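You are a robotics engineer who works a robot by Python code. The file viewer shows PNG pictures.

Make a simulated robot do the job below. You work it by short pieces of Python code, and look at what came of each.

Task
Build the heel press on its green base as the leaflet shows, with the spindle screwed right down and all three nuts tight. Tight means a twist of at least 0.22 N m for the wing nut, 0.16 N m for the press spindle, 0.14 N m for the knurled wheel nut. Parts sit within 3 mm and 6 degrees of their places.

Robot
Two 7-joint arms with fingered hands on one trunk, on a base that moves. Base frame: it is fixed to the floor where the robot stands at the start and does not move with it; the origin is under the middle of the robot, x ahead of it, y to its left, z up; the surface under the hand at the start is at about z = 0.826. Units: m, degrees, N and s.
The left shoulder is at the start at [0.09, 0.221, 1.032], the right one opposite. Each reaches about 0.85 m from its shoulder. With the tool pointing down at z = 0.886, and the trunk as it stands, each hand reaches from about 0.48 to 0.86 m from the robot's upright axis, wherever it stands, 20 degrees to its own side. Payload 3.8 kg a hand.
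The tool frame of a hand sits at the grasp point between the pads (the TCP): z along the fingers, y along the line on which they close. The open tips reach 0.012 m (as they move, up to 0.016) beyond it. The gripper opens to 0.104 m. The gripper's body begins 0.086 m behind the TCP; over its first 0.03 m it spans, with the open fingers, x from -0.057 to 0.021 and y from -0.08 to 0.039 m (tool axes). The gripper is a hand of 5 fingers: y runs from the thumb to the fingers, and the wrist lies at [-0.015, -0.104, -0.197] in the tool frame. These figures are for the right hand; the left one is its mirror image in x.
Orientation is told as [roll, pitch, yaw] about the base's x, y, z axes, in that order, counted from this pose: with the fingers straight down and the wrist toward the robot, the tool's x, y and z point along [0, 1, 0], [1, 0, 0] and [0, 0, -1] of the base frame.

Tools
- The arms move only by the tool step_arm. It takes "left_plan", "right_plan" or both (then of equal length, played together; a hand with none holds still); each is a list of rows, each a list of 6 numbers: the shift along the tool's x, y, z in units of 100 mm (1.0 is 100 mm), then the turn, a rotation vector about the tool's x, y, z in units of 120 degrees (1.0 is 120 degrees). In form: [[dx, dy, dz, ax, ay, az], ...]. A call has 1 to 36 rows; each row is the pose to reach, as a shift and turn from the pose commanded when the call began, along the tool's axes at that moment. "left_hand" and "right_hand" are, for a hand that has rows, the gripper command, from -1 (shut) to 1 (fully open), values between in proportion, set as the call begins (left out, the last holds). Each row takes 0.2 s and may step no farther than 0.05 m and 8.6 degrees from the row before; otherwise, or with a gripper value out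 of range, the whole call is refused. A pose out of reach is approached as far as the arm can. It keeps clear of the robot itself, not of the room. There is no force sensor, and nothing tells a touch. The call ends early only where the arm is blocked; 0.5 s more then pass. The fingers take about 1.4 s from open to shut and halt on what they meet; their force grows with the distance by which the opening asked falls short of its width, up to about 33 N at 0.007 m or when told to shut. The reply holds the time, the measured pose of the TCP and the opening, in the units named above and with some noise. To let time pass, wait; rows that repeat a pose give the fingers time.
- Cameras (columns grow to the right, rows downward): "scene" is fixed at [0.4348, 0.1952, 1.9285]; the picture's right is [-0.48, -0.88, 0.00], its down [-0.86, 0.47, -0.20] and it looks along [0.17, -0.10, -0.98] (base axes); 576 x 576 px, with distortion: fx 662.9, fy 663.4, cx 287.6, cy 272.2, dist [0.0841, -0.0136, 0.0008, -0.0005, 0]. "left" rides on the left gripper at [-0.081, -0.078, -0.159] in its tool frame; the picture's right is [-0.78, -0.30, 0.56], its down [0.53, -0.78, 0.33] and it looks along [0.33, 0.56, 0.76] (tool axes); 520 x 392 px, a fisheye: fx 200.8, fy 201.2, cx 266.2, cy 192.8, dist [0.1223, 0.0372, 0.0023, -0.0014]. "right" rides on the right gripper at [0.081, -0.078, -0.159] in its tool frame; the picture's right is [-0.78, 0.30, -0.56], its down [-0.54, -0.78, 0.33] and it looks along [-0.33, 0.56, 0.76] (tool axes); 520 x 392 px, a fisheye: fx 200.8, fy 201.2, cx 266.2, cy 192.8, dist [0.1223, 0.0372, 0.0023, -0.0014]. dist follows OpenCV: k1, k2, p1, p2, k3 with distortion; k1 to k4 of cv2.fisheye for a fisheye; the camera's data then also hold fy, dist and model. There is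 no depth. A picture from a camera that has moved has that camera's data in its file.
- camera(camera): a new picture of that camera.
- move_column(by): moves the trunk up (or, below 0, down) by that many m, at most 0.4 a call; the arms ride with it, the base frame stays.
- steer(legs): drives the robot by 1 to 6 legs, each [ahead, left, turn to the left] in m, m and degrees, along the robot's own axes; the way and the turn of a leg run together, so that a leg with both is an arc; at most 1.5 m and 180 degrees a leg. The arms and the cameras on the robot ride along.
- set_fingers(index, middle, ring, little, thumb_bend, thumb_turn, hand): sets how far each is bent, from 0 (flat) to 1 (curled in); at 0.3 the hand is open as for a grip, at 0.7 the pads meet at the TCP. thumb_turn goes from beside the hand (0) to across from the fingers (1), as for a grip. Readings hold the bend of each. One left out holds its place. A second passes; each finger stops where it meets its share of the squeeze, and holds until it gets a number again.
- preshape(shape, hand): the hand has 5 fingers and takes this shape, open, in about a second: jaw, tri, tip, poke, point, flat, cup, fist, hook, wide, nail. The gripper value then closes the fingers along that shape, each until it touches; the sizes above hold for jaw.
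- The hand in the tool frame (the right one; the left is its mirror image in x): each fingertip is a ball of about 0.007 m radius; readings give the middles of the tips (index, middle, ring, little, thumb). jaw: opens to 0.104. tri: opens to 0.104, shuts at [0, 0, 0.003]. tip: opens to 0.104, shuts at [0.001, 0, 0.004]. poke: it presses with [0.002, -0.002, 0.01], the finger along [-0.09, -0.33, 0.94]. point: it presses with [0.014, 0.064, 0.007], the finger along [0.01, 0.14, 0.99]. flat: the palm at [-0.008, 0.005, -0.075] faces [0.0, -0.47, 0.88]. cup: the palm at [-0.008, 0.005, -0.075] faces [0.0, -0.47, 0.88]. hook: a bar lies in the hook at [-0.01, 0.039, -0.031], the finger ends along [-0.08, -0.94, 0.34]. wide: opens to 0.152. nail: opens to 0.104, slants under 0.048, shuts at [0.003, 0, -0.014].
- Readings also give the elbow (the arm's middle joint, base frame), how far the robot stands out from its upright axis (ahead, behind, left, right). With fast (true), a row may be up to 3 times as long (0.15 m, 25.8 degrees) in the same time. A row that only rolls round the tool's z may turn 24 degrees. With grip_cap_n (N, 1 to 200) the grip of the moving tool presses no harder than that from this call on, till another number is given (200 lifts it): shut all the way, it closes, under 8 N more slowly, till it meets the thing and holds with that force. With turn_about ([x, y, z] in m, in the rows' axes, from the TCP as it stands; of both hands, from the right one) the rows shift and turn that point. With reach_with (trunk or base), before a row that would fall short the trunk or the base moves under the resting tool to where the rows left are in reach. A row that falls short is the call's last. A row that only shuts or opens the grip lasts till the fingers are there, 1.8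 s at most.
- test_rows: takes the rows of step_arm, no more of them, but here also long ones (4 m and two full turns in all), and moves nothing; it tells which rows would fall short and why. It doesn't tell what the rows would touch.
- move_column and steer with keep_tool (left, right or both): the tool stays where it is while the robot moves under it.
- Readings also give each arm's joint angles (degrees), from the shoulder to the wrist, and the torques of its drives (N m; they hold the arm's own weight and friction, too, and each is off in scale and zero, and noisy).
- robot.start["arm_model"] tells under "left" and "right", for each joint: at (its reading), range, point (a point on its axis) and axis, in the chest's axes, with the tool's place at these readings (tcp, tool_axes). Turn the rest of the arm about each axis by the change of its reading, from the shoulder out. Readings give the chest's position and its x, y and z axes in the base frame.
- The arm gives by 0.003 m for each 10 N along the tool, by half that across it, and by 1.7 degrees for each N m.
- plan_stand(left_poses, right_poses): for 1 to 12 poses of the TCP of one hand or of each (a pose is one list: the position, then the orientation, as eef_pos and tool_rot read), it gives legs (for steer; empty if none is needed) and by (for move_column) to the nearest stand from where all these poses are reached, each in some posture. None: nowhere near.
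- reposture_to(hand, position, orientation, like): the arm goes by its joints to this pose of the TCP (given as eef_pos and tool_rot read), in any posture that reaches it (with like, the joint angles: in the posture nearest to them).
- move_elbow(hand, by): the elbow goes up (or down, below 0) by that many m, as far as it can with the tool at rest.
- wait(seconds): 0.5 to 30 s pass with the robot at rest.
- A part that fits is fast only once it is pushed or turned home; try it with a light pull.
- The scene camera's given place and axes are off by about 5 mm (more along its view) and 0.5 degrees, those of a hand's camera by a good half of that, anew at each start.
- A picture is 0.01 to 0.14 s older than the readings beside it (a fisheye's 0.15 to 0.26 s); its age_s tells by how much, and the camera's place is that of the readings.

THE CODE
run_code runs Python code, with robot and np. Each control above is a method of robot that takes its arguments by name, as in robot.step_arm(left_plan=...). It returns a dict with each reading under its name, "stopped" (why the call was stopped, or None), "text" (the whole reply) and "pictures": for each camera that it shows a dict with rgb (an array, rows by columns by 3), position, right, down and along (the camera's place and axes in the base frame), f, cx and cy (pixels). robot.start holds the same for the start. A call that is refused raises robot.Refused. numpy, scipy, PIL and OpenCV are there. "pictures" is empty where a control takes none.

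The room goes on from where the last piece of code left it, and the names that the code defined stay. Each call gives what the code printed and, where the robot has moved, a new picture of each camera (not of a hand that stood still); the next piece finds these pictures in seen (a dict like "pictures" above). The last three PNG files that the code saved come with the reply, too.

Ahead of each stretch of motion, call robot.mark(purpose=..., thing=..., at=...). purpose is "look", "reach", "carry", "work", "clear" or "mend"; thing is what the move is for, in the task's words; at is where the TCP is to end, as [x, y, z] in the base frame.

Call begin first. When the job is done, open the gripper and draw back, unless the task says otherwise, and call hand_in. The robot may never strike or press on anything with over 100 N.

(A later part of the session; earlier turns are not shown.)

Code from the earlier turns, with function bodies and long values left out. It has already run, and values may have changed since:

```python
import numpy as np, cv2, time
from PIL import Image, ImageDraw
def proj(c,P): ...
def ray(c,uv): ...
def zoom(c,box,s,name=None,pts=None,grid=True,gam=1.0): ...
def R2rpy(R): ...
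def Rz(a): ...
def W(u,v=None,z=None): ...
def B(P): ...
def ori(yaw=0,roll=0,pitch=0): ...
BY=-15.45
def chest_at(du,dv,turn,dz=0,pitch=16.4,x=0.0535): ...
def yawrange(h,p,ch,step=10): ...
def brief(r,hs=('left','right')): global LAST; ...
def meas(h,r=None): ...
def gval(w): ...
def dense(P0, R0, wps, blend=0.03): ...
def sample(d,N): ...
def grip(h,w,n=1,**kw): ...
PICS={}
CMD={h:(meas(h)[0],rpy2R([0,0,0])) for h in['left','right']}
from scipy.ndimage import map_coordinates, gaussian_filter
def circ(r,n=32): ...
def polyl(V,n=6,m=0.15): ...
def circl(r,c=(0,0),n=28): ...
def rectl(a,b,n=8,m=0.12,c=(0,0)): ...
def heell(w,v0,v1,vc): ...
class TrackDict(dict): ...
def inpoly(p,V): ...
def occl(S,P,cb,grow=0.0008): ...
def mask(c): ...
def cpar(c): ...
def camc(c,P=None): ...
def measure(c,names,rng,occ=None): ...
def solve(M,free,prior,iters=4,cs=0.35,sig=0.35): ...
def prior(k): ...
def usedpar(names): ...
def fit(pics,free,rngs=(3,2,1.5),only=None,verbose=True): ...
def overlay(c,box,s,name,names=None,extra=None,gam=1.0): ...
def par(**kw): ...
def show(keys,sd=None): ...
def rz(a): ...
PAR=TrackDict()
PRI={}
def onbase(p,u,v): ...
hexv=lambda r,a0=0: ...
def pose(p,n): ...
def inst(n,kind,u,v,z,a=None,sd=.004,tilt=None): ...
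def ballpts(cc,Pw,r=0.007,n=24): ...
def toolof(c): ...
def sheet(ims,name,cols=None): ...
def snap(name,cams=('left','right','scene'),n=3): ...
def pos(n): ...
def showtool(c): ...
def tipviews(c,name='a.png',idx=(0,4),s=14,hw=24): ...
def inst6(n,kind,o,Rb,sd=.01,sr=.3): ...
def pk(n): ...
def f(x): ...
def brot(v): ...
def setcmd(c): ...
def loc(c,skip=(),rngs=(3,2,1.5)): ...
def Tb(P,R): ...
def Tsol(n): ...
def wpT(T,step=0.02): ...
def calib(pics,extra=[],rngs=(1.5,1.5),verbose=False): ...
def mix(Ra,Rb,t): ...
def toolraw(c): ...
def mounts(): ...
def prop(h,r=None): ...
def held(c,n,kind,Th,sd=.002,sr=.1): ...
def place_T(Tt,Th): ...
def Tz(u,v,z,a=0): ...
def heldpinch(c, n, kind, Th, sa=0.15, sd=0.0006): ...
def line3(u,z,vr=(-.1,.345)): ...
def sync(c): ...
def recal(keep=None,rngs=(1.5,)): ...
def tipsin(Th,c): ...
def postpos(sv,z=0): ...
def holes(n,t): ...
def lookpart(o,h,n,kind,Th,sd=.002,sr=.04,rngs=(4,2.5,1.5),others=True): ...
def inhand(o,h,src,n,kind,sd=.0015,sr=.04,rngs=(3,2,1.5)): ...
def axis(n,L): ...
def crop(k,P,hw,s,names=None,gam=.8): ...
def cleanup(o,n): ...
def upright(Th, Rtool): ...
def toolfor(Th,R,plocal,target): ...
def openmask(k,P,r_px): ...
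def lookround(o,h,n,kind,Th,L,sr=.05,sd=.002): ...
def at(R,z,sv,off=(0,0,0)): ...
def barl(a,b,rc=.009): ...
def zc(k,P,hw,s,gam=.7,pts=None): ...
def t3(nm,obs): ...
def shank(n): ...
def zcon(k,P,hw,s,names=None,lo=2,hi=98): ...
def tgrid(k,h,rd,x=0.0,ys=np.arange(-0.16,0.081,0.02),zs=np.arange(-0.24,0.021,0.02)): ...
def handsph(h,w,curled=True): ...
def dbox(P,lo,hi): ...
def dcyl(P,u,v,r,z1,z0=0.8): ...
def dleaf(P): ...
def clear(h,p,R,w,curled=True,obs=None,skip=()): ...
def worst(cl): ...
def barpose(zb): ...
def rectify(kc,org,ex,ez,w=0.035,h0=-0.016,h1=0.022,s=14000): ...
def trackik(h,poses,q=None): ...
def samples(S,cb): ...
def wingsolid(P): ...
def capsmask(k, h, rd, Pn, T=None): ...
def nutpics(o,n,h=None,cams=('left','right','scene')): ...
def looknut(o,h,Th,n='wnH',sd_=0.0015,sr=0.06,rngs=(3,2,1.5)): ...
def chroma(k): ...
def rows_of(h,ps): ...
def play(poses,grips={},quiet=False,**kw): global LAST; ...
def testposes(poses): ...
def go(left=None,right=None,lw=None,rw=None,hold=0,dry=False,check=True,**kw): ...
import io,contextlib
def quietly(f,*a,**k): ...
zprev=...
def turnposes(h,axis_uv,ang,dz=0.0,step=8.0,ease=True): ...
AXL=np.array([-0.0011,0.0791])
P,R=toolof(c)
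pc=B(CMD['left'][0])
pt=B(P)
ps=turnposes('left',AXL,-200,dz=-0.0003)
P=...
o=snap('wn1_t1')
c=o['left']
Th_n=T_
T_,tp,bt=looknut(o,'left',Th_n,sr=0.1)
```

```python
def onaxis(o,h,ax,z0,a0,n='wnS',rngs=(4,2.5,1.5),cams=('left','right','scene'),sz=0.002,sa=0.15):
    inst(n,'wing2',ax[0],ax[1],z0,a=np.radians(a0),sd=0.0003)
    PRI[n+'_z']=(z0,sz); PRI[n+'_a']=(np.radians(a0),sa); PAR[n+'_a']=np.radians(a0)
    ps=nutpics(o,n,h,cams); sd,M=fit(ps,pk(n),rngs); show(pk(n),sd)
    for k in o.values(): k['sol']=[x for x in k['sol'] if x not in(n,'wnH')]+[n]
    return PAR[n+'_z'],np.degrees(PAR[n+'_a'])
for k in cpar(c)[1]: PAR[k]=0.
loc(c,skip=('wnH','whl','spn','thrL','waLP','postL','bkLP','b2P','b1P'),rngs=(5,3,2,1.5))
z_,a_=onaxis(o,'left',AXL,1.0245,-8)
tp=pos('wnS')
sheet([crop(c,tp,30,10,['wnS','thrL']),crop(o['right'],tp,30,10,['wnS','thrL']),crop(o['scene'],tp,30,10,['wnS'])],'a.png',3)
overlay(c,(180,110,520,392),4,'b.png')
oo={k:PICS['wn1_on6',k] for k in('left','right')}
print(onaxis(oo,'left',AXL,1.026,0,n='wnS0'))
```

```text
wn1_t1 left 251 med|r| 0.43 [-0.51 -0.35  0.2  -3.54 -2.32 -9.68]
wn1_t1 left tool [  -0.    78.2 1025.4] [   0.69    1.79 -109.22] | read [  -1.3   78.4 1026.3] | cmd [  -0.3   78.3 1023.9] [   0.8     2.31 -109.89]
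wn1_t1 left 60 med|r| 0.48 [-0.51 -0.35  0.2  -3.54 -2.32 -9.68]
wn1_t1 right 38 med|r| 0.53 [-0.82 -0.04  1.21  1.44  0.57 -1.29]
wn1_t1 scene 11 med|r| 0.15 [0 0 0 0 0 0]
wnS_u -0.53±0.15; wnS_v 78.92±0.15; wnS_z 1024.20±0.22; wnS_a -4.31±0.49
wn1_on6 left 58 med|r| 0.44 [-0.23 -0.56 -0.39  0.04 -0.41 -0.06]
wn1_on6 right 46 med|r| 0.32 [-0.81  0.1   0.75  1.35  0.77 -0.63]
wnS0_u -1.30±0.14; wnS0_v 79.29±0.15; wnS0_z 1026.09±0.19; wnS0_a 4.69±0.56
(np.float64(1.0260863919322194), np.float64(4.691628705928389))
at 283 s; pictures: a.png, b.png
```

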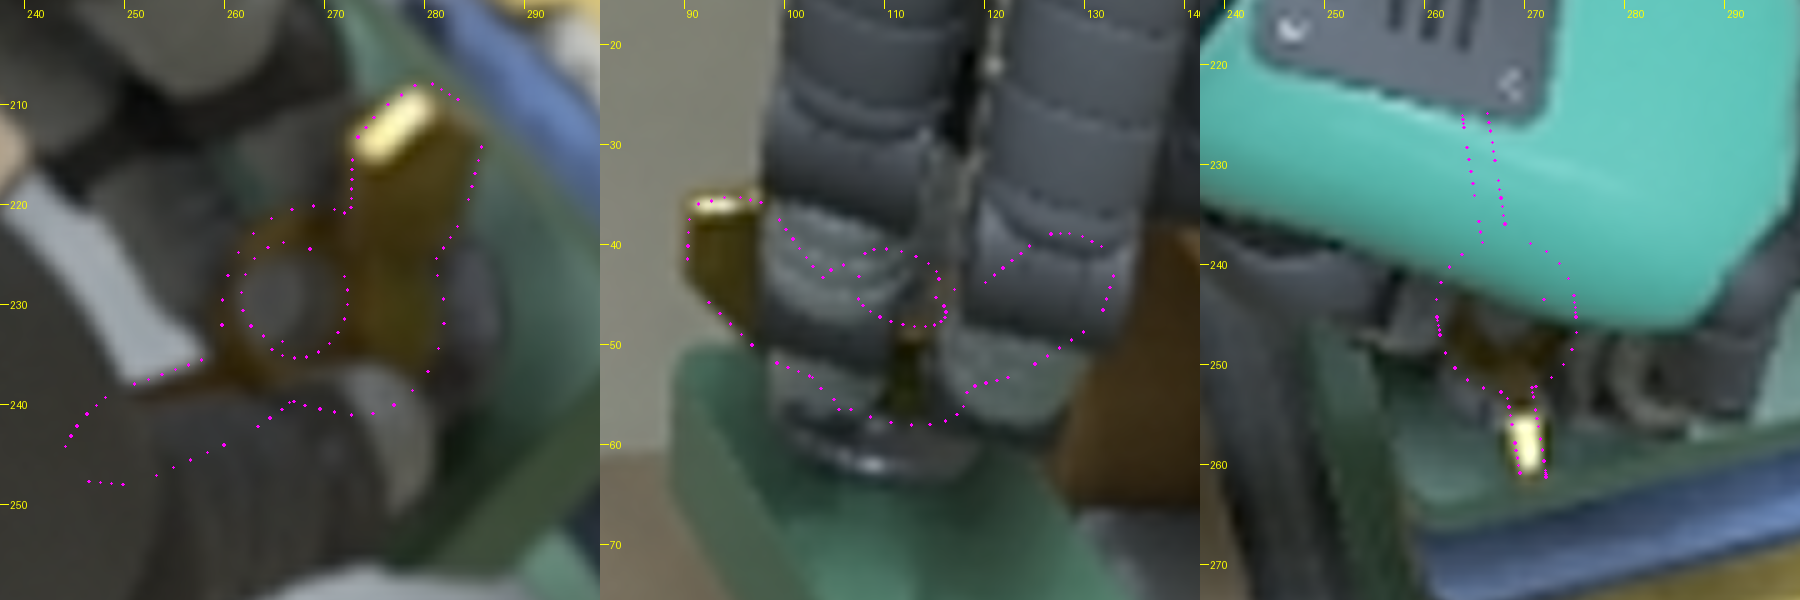

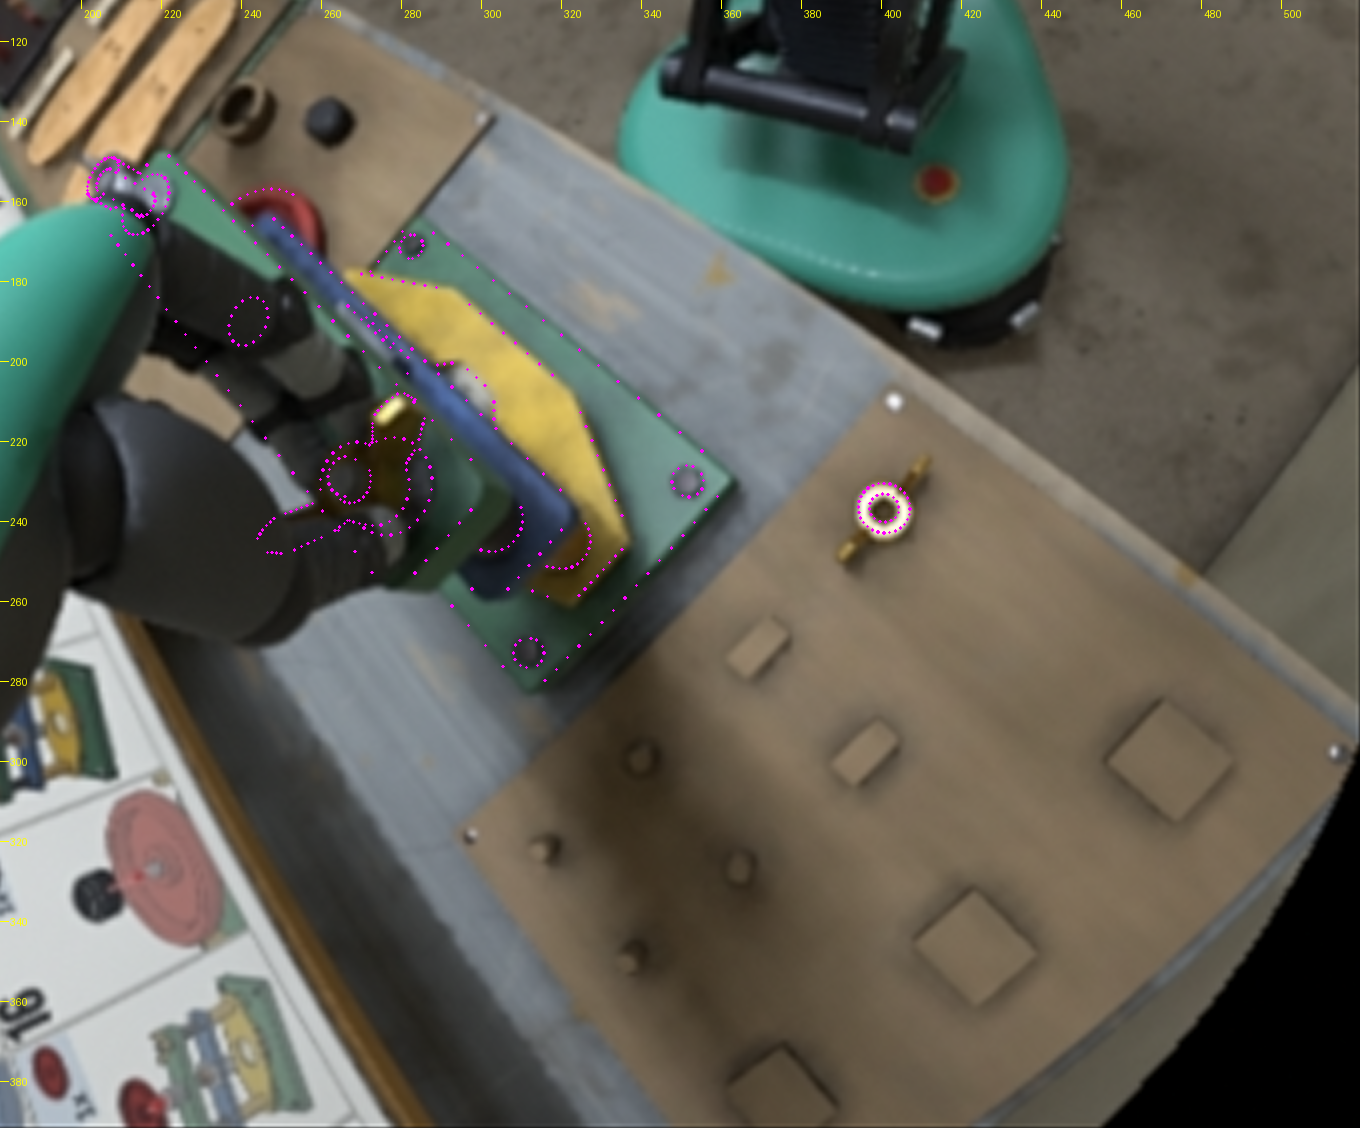

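```python
o=snap('wn1_t1b'); c=o['left']; loc(c); loc(o['right'],skip=('whl','spn'))
z_,a_=onaxis(o,'left',AXL,1.0243,-4)
P,R=toolof(c); pt=B(P); pc=B(CMD['left'][0])
robot.mark(purpose='clear',thing='wing nut',at=list(W(pt+[0,0,0.03])))
CMD['left']=(W([pt[0],pt[1],pc[2]]),R)
r=play({'left':[(W(pt),R)]*2},{'left':gval(0.028)})
Rp=ori(-90,0,0)
a_f=a_+180+50
pp=np.r_[AXL+0.0205*np.array([np.cos(np.radians(a_f)),np.sin(np.radians(a_f))]),1.056]
r=go(left=[(pt+[0,0,0.026],R,0.015,0.006),(pp,Rp,0.015)])
r=robot.preshape(shape='poke',hand='left'); brief(r,['left']); print(r['left_fingertips'],r['left_bend'])
o=snap('wn1_poke'); c=o['left']; loc(c); loc(o['right'],skip=('whl','spn'))
z_,a_=onaxis(o,None,AXL,z_,a_,cams=('right',))
tp=pos('wnS')
sheet([crop(c,tp,60,6,['wnS']),crop(o['right'],tp+[0,0,0.015],60,6,['wnS'])],'a.png',3)
```

```text
wn1_t1b left 311 med|r| 0.41 [ -0.33  -0.56   0.18  -4.08  -2.82 -10.53]
wn1_t1b left tool [  -0.2   78.2 1025.4] [   0.69    1.78 -109.15] | read [  -1.3   78.4 1026.3] | cmd [  -0.3   78.3 1023.9] [   0.8     2.31 -109.89]
wn1_t1b right 448 med|r| 0.15 [-0.82 -0.05  1.22  1.36  0.56 -1.27]
wn1_t1b right tool [   1.1 -215.1 1039.4] [-0.1  -9.88 25.35] | read [   0.7 -214.6 1039.7] | cmd [   0. -215. 1040.] [ -0. -10.  25.]
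wn1_t1b left 55 med|r| 0.38 [ -0.33  -0.56   0.18  -4.08  -2.82 -10.53]
wn1_t1b right 34 med|r| 0.45 [-0.82 -0.05  1.22  1.36  0.56 -1.27]
wn1_t1b scene 11 med|r| 0.22 [0 0 0 0 0 0]
wnS_u -0.56±0.15; wnS_v 78.84±0.15; wnS_z 1024.15±0.25; wnS_a -4.17±0.52
t 284.3 stopped None
left [-0.001   0.0785  1.0259] [   0.7     2.1  -109.85] w 0.0263 q [ 105.   23.  -87.   47.  126. -102.  -95.] el [-0.28  0.19  1.18]
  err mm [-0.8  0.3  0.5] deg [ 0.3  -0.11 -0.7 ]
t 286.0 stopped None
left [-0.0167  0.0651  1.0582] [  0.2    0.4  -90.75] w 0.027 q [108.  34. -87.  66. 129. -89. -71.] el [-0.32  0.23  1.19]
  err mm [-1.3  0.8  2.2] deg [ 0.4  -0.2  -0.75]
t 287.6 stopped None
left [-0.0167  0.0655  1.058 ] [  0.2    0.4  -90.85] w 0.0 q [108.  34. -87.  65. 129. -90. -71.] el [-0.32  0.23  1.19]
[[-0.0017, 0.0039, 0.0043], [0.0086, -0.0033, -0.0452], [0.0244, -0.0066, -0.0531], [0.0374, -0.0091, -0.0552], [-0.01, 0.0007, -0.0386]] [0.7, 0.92, 0.94, 0.92, 1.0, 0.95]
wn1_poke left 453 med|r| 0.20 [ 0.28  0.97  0.51 -2.46  2.21 -0.42]
wn1_poke left tool [ -16.8   64.4 1057. ] [  0.15   0.32 -90.9 ] | read [ -16.7   65.5 1058. ] | cmd [ -15.4   64.4 1056. ] [  0.   0. -90.]
wn1_poke right 470 med|r| 0.15 [-0.7   0.25  0.64  1.7   0.89 -1.01]
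wn1_poke right tool [   1.1 -215.1 1039.6] [-0.09 -9.89 25.34] | read [   1.2 -214.3 1039.5] | cmd [   0. -215. 1040.] [ -0. -10.  25.]
wn1_poke right 90 med|r| 0.29 [-0.7   0.25  0.64  1.7   0.89 -1.01]
wnS_u -1.02±0.17; wnS_v 79.07±0.28; wnS_z 1024.71±0.23; wnS_a -4.42±0.91
at 288 s; pictures: scene, left
```

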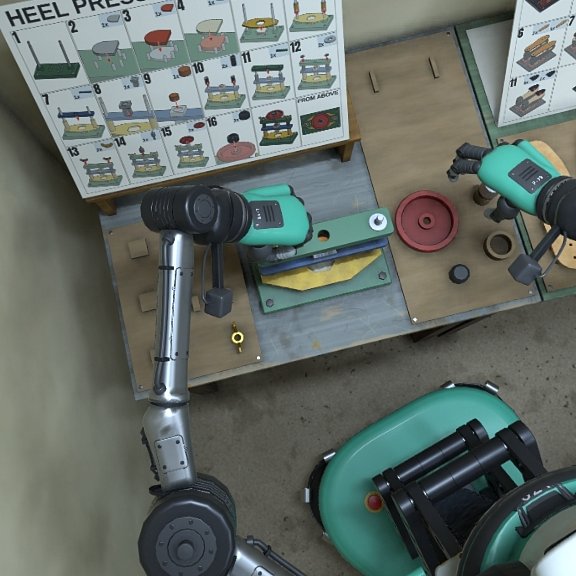

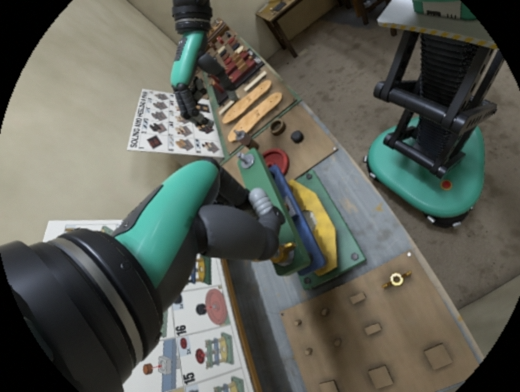

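```python
def sheet2(ims,name,cols=2,maxw=1900):
    w=max(i.width for i in ims); h=max(i.height for i in ims); rows=-(-len(ims)//cols)
    S=Image.new('RGB',(w*cols,h*rows))
    for i,im in enumerate(ims): S.paste(im,((i%cols)*w,(i//cols)*h))
    if max(S.size)>maxw: f=maxw/max(S.size); S=S.resize((int(S.width*f),int(S.height*f)),Image.LANCZOS)
    S.save(name)
P,R=toolof(c); tipb=B(P+R@np.array(LAST['left_fingertips'][0])); print(tipb)
a=overlay(o['right'],(60,0,170,80),9,None,names=['wnS'],extra=[tipb],gam=0.8)
b_=overlay(c,(230,190,340,290),7,None,names=['wnS'],extra=[tipb],gam=0.8)
sheet2([a,b_],'a.png')
```

```text
[-0.0185  0.0606  1.0526]
at 288 s; pictures: a.png
```

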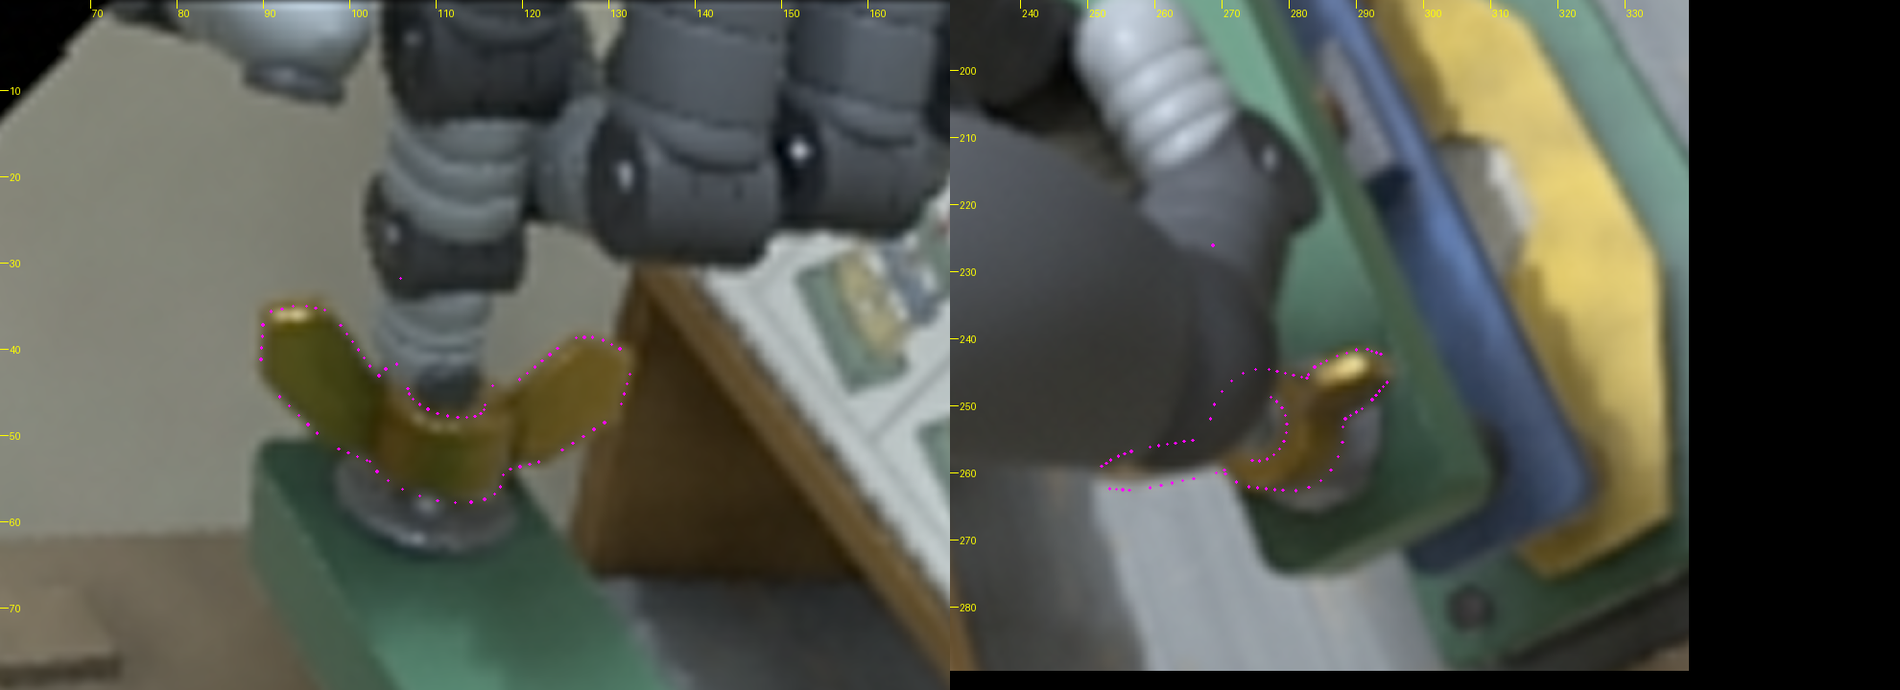

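```python
ims=[]
for nm in ['wn1_t1b','wn1_poke']:
    cl=PICS[nm,'left']; P,R=toolof(cl); T=B(P+cl['tips']@R.T); ring=[t+0.007*np.array([np.cos(a),0,np.sin(a)]) for t in T[[0,1,4]] for a in np.arange(0,6.28,0.4)]
    ims.append(overlay(PICS[nm,'right'],(70,0,160,70),10,None,names=[],extra=ring,gam=0.8))
    print(nm,np.round(T*1000,1).tolist(),np.round(B(camc(PICS[nm,'right'])['position']),3))
sheet2(ims,'a.png')
print(robot.start.keys() if False else '')
```

```text
wn1_t1b [[-12.8, 69.9, 1020.3], [4.8, 66.2, 1021.7], [25.1, 73.0, 1091.0], [34.7, 69.4, 1095.3], [4.6, 92.3, 1022.8]] [-0.128 -0.187  1.186]
wn1_poke [[-18.5, 60.6, 1052.6], [-8.2, 67.4, 1102.2], [7.6, 70.4, 1110.2], [20.6, 72.7, 1112.3], [-26.9, 63.7, 1095.5]] [-0.128 -0.187  1.187]
at 288 s; pictures: a.png
```

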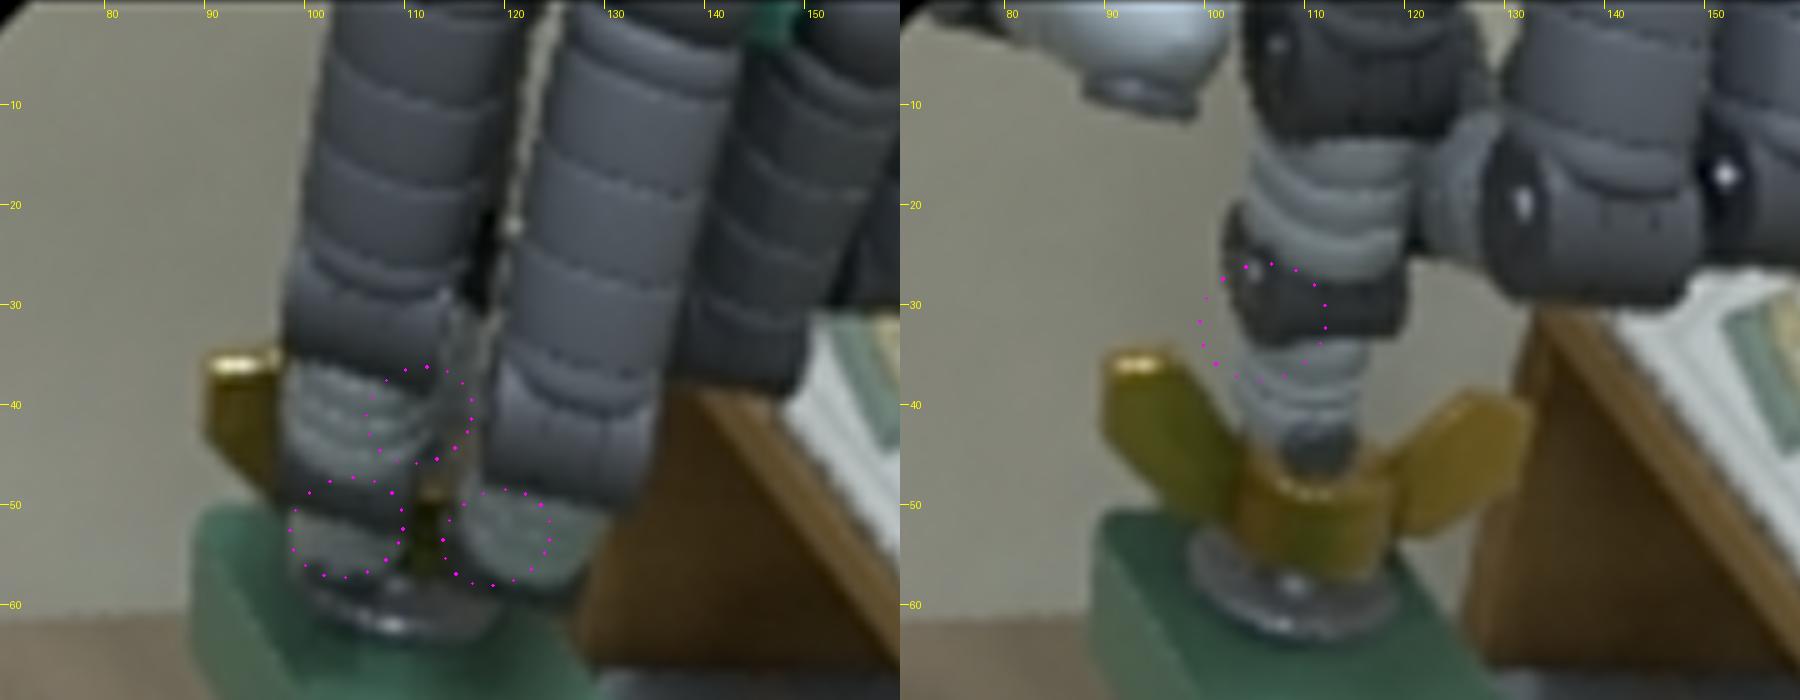

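```python
r=robot.camera(camera='right'); print(r['text'][:1500])
k=r['pictures']['right']; print(k.get('age_s'))
r2=robot.camera(camera='left'); k2=r2['pictures']['left']
a=zoom(k,(60,0,170,80),8,gam=0.8); b_=zoom(k2,(200,160,320,280),7,gam=0.6)
sheet2([a,b_],'a.png')
kc=camc(o['right'])
for uv in [(110,39),(111,27),(113,5)]:
    d=B(kc['position']+ray(kc,uv))-B(kc['position']); p0_=B(kc['position'])
    print(uv,[np.round((p0_+d*(v-p0_[1])/d[1])*1000,1).tolist() for v in(0.02,0.04,0.06)])
```

```text
taken
0.194
(110, 39) [[-31.5, 20.0, 1067.6], [-22.2, 40.0, 1056.1], [-12.9, 60.0, 1044.6]]
(111, 27) [[-32.5, 20.0, 1079.8], [-23.3, 40.0, 1069.5], [-14.1, 60.0, 1059.2]]
(113, 5) [[-34.5, 20.0, 1100.3], [-25.5, 40.0, 1091.9], [-16.5, 60.0, 1083.6]]
at 288 s; pictures: a.png
```

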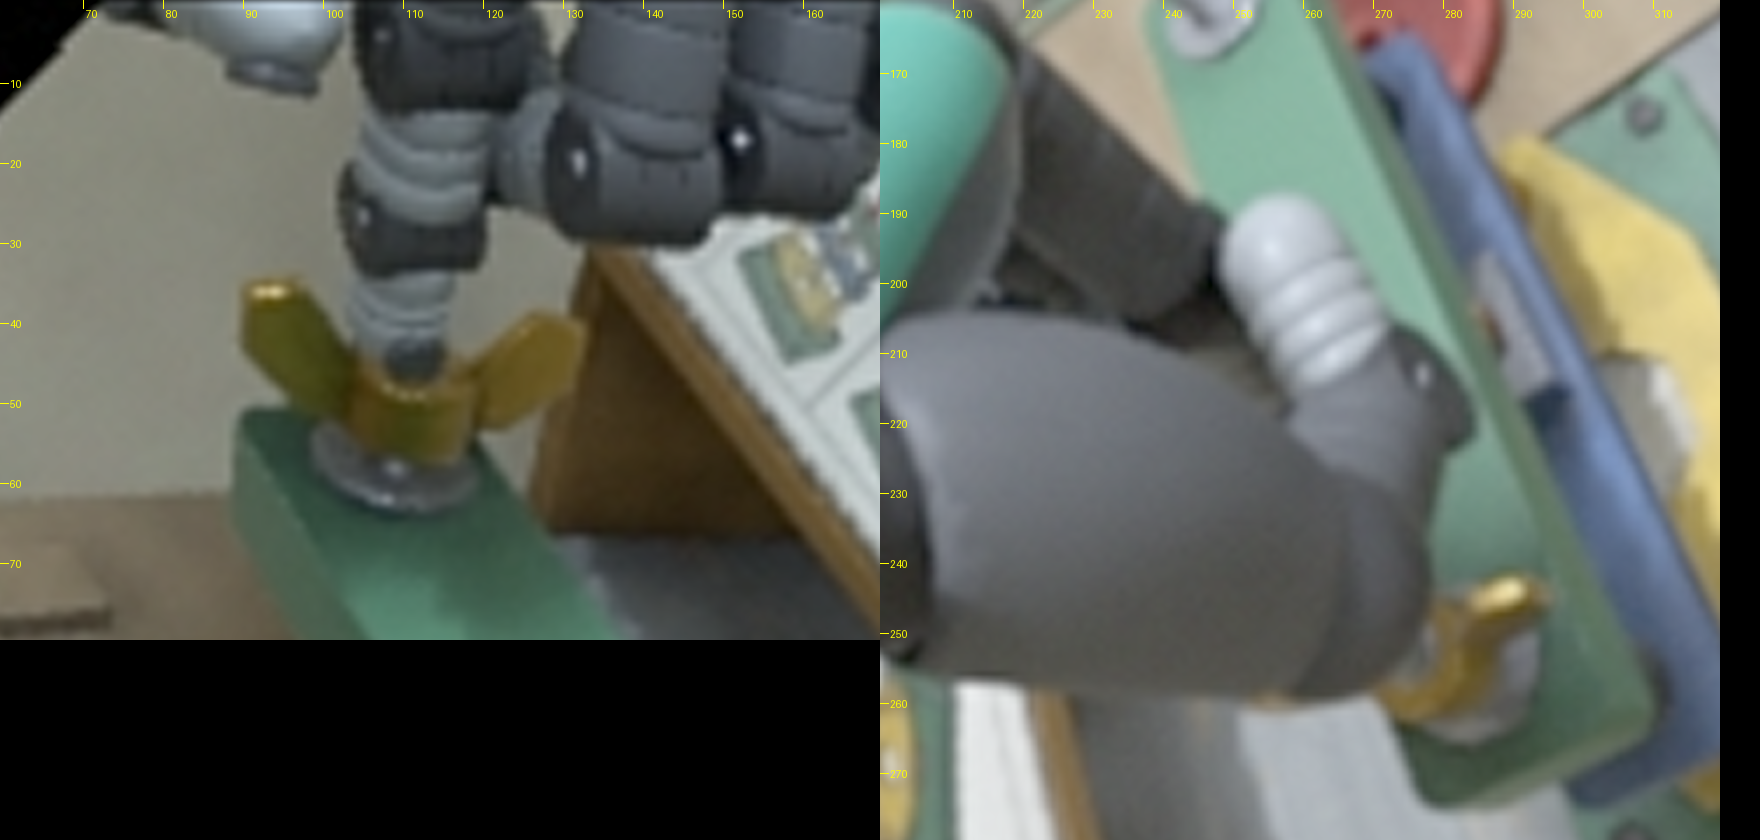

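```python
sync(c)
tipL=np.array([-0.0020,0.0030,0.0043])
def fpose(ax,ang,r_,z,R,tip): return (W(np.r_[ax[0]+r_*np.cos(np.radians(ang)),ax[1]+r_*np.sin(np.radians(ang)),z])-R@tip,R)
Rp=ori(-90,0,0)
a_f=175.6+50
P1,_=fpose(AXL,a_f,0.021,1.0287,Rp,tipL)
robot.mark(purpose='reach',thing='wing nut',at=list(P1))
r=go(left=[(B(P1)+[0,0,0.015],Rp,0.01,0.005),(B(P1),Rp,0.008)],hold=2)
print(LAST['left_fingertips'],LAST['left_joint torques'])
o=snap('wn1_p1'); c=o['left']; loc(c); loc(o['right'],skip=('whl','spn'))
P,R=toolof(c); T=B(P+c['tips']@R.T); print('tip',np.round((T[0]-np.r_[AXL,0])*1000,1))
ring=[T[0]+0.007*np.array([np.cos(a),0,np.sin(a)]) for a in np.arange(0,6.28,0.4)]
for k in o.values(): k['sol']=k['sol']+['wnS']
sheet2([overlay(o['right'],(70,0,160,80),10,None,names=['wnS'],extra=ring,gam=0.8),overlay(c,(220,180,320,280),8,None,names=['wnS'],extra=ring,gam=0.8)],'a.png')
```

```text
t 289.0 stopped None
left [-0.0149  0.0663  1.0322] [  0.1   -0.2  -90.05] w 0.0 q [106.  35. -87.  66. 128. -87. -72.] el [-0.32  0.23  1.18]
  err mm [-1.2 -0.8 -0.8] deg [-0.2  -0.1  -0.05]
[[-0.0034, 0.0005, 0.0037], [0.0085, -0.0039, -0.0469], [0.0254, -0.0068, -0.0559], [0.0383, -0.0089, -0.0607], [-0.0058, -0.0031, -0.0406]] [14.78, -1.01, 7.38, -0.33, 0.63, 0.22, -0.05]
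wn1_p1 left 438 med|r| 0.18 [-0.08 -0.48  0.3   0.07  1.77 -0.15]
wn1_p1 left tool [ -14.1   66.6 1032.7] [  0.02  -0.2  -90.12] | read [ -14.9   66.3 1032.2] | cmd [ -13.8   67.1 1033. ] [  0.   0. -90.]
wn1_p1 right 459 med|r| 0.14 [-0.66  0.02  0.9   1.38  0.62 -1.25]
wn1_p1 right tool [   1.3 -215.  1039.6] [-0.09 -9.86 25.35] | read [   1.1 -214.4 1039.6] | cmd [   0. -215. 1040.] [ -0. -10.  25.]
tip [ -16.4  -13.  1029. ]
at 289 s; pictures: scene, left, a.png
```

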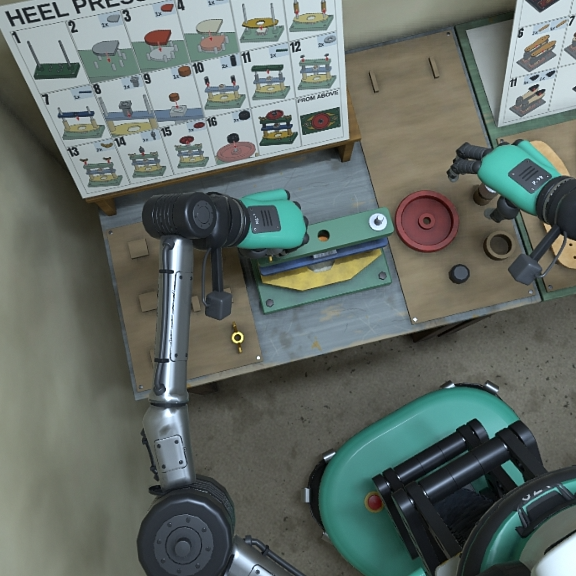

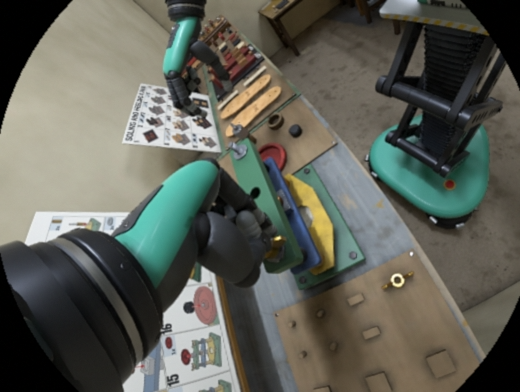

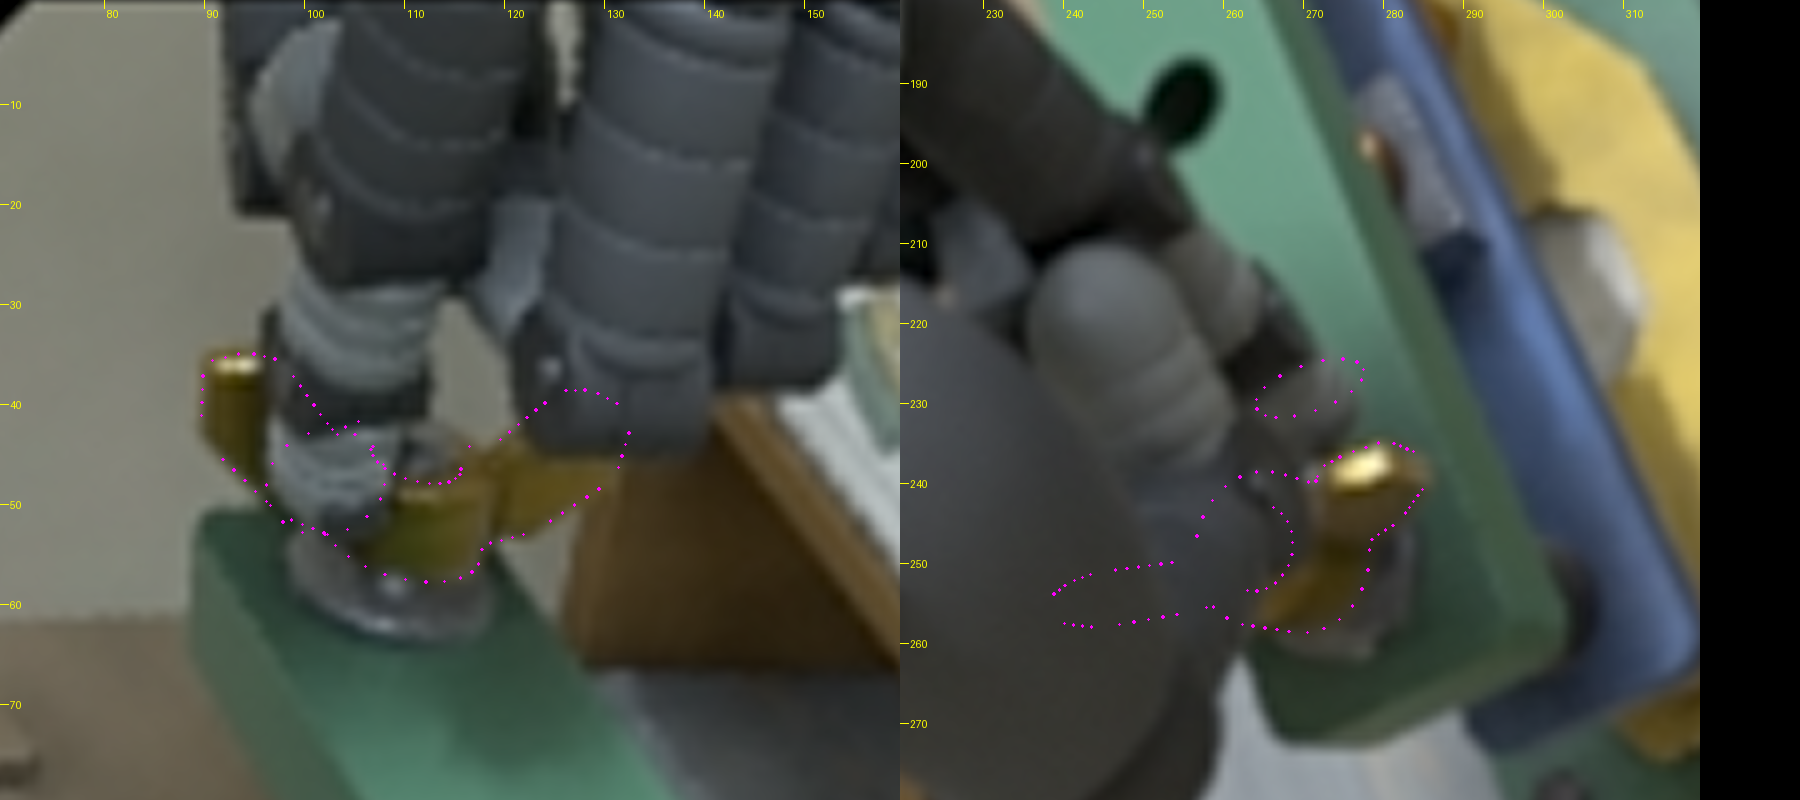

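```python
sync(c)
tipL=np.array([-0.0030,0.0005,0.0038])
def circposes(ax,a0,a1,r0,r1,z0,z1,R,tip,step=20.,ease=True):
    n=int(np.ceil(abs(a1-a0)/step))+(2 if ease else 0); w=np.ones(n)
    if ease and n>4: w[0]=w[-1]=0.4; w[1]=w[-2]=0.75
    s=np.cumsum(w)/w.sum()
    return [fpose(ax,a0+(a1-a0)*t,r0+(r1-r0)*t,z0+(z1-z0)*t,R,tip) for t in s]
AF=-132.4
ps=circposes(AXL,218.4,AF,0.021,0.021,1.0287,1.0262,Rp,tipL)
print(testposes({'left':ps})[0])
robot.mark(purpose='work',thing='wing nut',at=list(ps[-1][0]))
r=play({'left':ps+[ps[-1]]*2})
print(LAST['left_fingertips'][0],LAST['left_joint torques'])
o=snap('wn1_p2'); c=o['left']; loc(c); loc(o['right'],skip=('whl','spn'))
P,R=toolof(c); T=B(P+c['tips']@R.T); d=T[0]-np.r_[AXL,0]; print('tip',np.round(d*1000,1),np.degrees(np.arctan2(d[1],d[0])))
z_,a_=onaxis(o,'left',AXL,1.0218,25,sa=0.3)
sheet2([overlay(o['right'],(70,0,160,80),10,None,names=['wnS'],gam=0.8),overlay(c,(220,180,320,280),8,None,names=['wnS'],gam=0.8)],'a.png')
```

```text
True
t 293.7 stopped None
left [-0.011   0.0638  1.0311] [  0.     0.3  -89.65] w 0.0 q [106.  34. -88.  66. 128. -87. -72.] el [-0.32  0.23  1.18]
  err mm [ 1.3 -0.3  1.1] deg [0.3  0.   0.35]
[-0.0015, 0.0009, 0.0031] [14.55, -1.02, 6.98, -0.94, 0.43, -0.13, -0.06]
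wn1_p2 left 430 med|r| 0.19 [-0.32 -0.37  0.46  1.33  0.37 -2.08]
wn1_p2 left tool [ -11.    63.7 1030.1] [ -0.08   0.16 -89.66] | read [ -11.    63.8 1031.1] | cmd [ -12.3   64.1 1030. ] [  0.   0. -90.]
wn1_p2 right 457 med|r| 0.15 [-0.78  0.08  0.83  1.44  0.59 -0.94]
wn1_p2 right tool [   1.5 -215.3 1039.4] [-0.05 -9.86 25.33] | read [   1.4 -214.6 1039.4] | cmd [   0. -215. 1040.] [ -0. -10.  25.]
tip [ -11.4  -16.3 1027. ] -124.86706681062203
wn1_p2 left 34 med|r| 0.31 [-0.32 -0.37  0.46  1.33  0.37 -2.08]
wn1_p2 right 39 med|r| 0.21 [-0.78  0.08  0.83  1.44  0.59 -0.94]
wn1_p2 scene 1 med|r| 0.00 [0 0 0 0 0 0]
wnS_u -1.08±0.13; wnS_v 79.04±0.18; wnS_z 1024.02±0.25; wnS_a 34.96±0.41
at 294 s; pictures: scene, left, a.png
```

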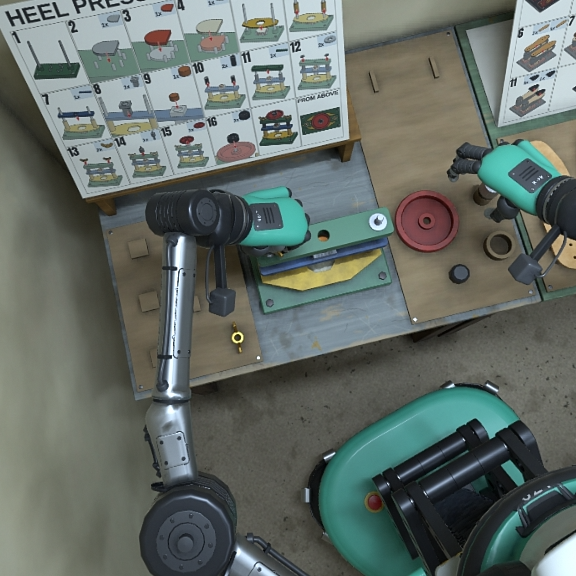

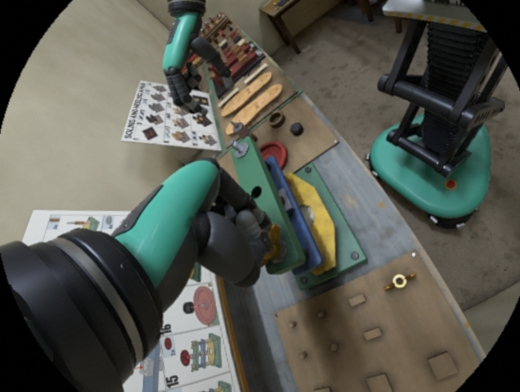

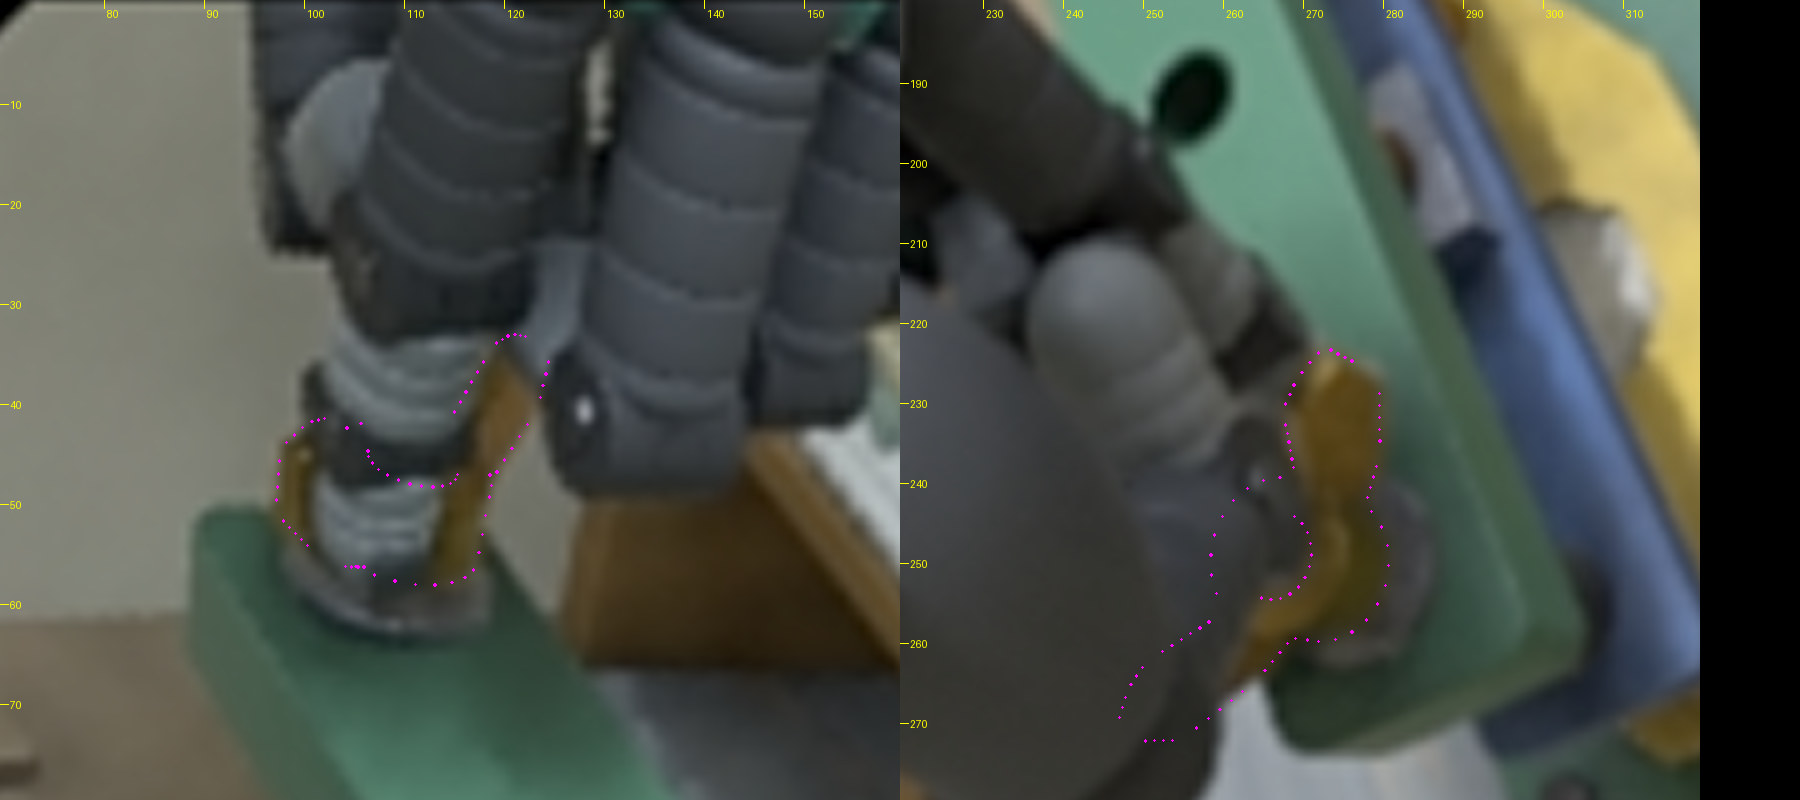

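```python
def nutz(name,z0,a0,ax,cams=('left','right'),h='left',n='wnT',rngs=(2.5,1.5,1.2)):
    oo={k:PICS[name,k] for k in('left','right','scene') if (name,k) in PICS}
    inst(n,'wing2',ax[0],ax[1],z0,a=np.radians(a0),sd=0.00005); PRI[n+'_z']=(z0,0.002); PRI[n+'_a']=(np.radians(a0),0.2); PAR[n+'_a']=np.radians(a0)
    ps=nutpics(oo,n,h,cams); sd,M=fit(ps,pk(n),rngs,verbose=False)
    return round(PAR[n+'_z']*1000,2),round(sd[n+'_z']*1000,2),round(float(np.degrees(PAR[n+'_a'])),1),sum(len(m['i']) for m in M)
for nm,z0,a0 in [('wn1_on5',1.026,3),('wn1_on6',1.026,4),('wn1_t1b',1.0245,-4),('wn1_poke',1.0245,-4),('wn1_p1',1.0245,-4),('wn1_p2',1.024,35)]:
    print(nm,[nutz(nm,z0,a0,AXL,cams) for cams in [('right',),('left',),('left','right')]])
ims=[zoom(PICS[nm,'right'],(88,30,136,68),13,gam=0.7) for nm in ['wn1_on6','wn1_t1b','wn1_poke','wn1_p1','wn1_p2']]
sheet2(ims,'a.png',3)
# visual pitch
k=camc(PICS['wa2_h','left']); zz_=np.arange(1.006,1.029,0.00005); cb=B(k['position']); d=cb[:2]-AXL; d/=np.linalg.norm(d)
pts=np.c_[np.tile(AXL+d*0.0047,(len(zz_),1)),zz_]; uv=proj(k,W(pts)); g=map_coordinates(k['rgb'].astype(float).mean(2),[uv[:,1],uv[:,0]],order=3)
g=g-gaussian_filter(g,30); fs=np.arange(0.3,1.2,0.002); amp=[abs((g*np.hanning(len(g))*np.exp(2j*np.pi*f*zz_*1000)).sum()) for f in fs]; print('visual pitch mm',1/fs[np.argmax(amp)])
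```

```text
wn1_on5 [(np.float64(1026.07), np.float64(0.22), 6.3, 47), (np.float64(1026.49), np.float64(0.32), 3.5, 56), (np.float64(1026.01), np.float64(0.17), 2.4, 104)]
wn1_on6 [(np.float64(1025.95), np.float64(0.21), 5.7, 43), (np.float64(1026.81), np.float64(0.31), 4.5, 54), (np.float64(1026.1), np.float64(0.17), 4.5, 101)]
wn1_t1b [(np.float64(1024.85), np.float64(0.31), 1.0, 34), (np.float64(1025.03), np.float64(0.3), -3.2, 47), (np.float64(1024.83), np.float64(0.19), -2.7, 81)]
wn1_poke [(np.float64(1024.83), np.float64(0.17), -5.1, 90), (np.float64(1025.69), np.float64(0.51), -5.7, 49), (np.float64(1025.03), np.float64(0.16), -5.3, 139)]
wn1_p1 [(np.float64(1024.68), np.float64(0.19), -3.5, 59), (np.float64(1024.88), np.float64(0.56), -5.8, 33), (np.float64(1024.83), np.float64(0.2), -5.5, 90)]
wn1_p2 [(np.float64(1023.86), np.float64(0.36), 35.0, 38), (np.float64(1024.77), np.float64(0.48), 33.3, 33), (np.float64(1024.06), np.float64(0.26), 35.0, 71)]
visual pitch mm 1.4880952380952372
at 294 s; pictures: a.png
```

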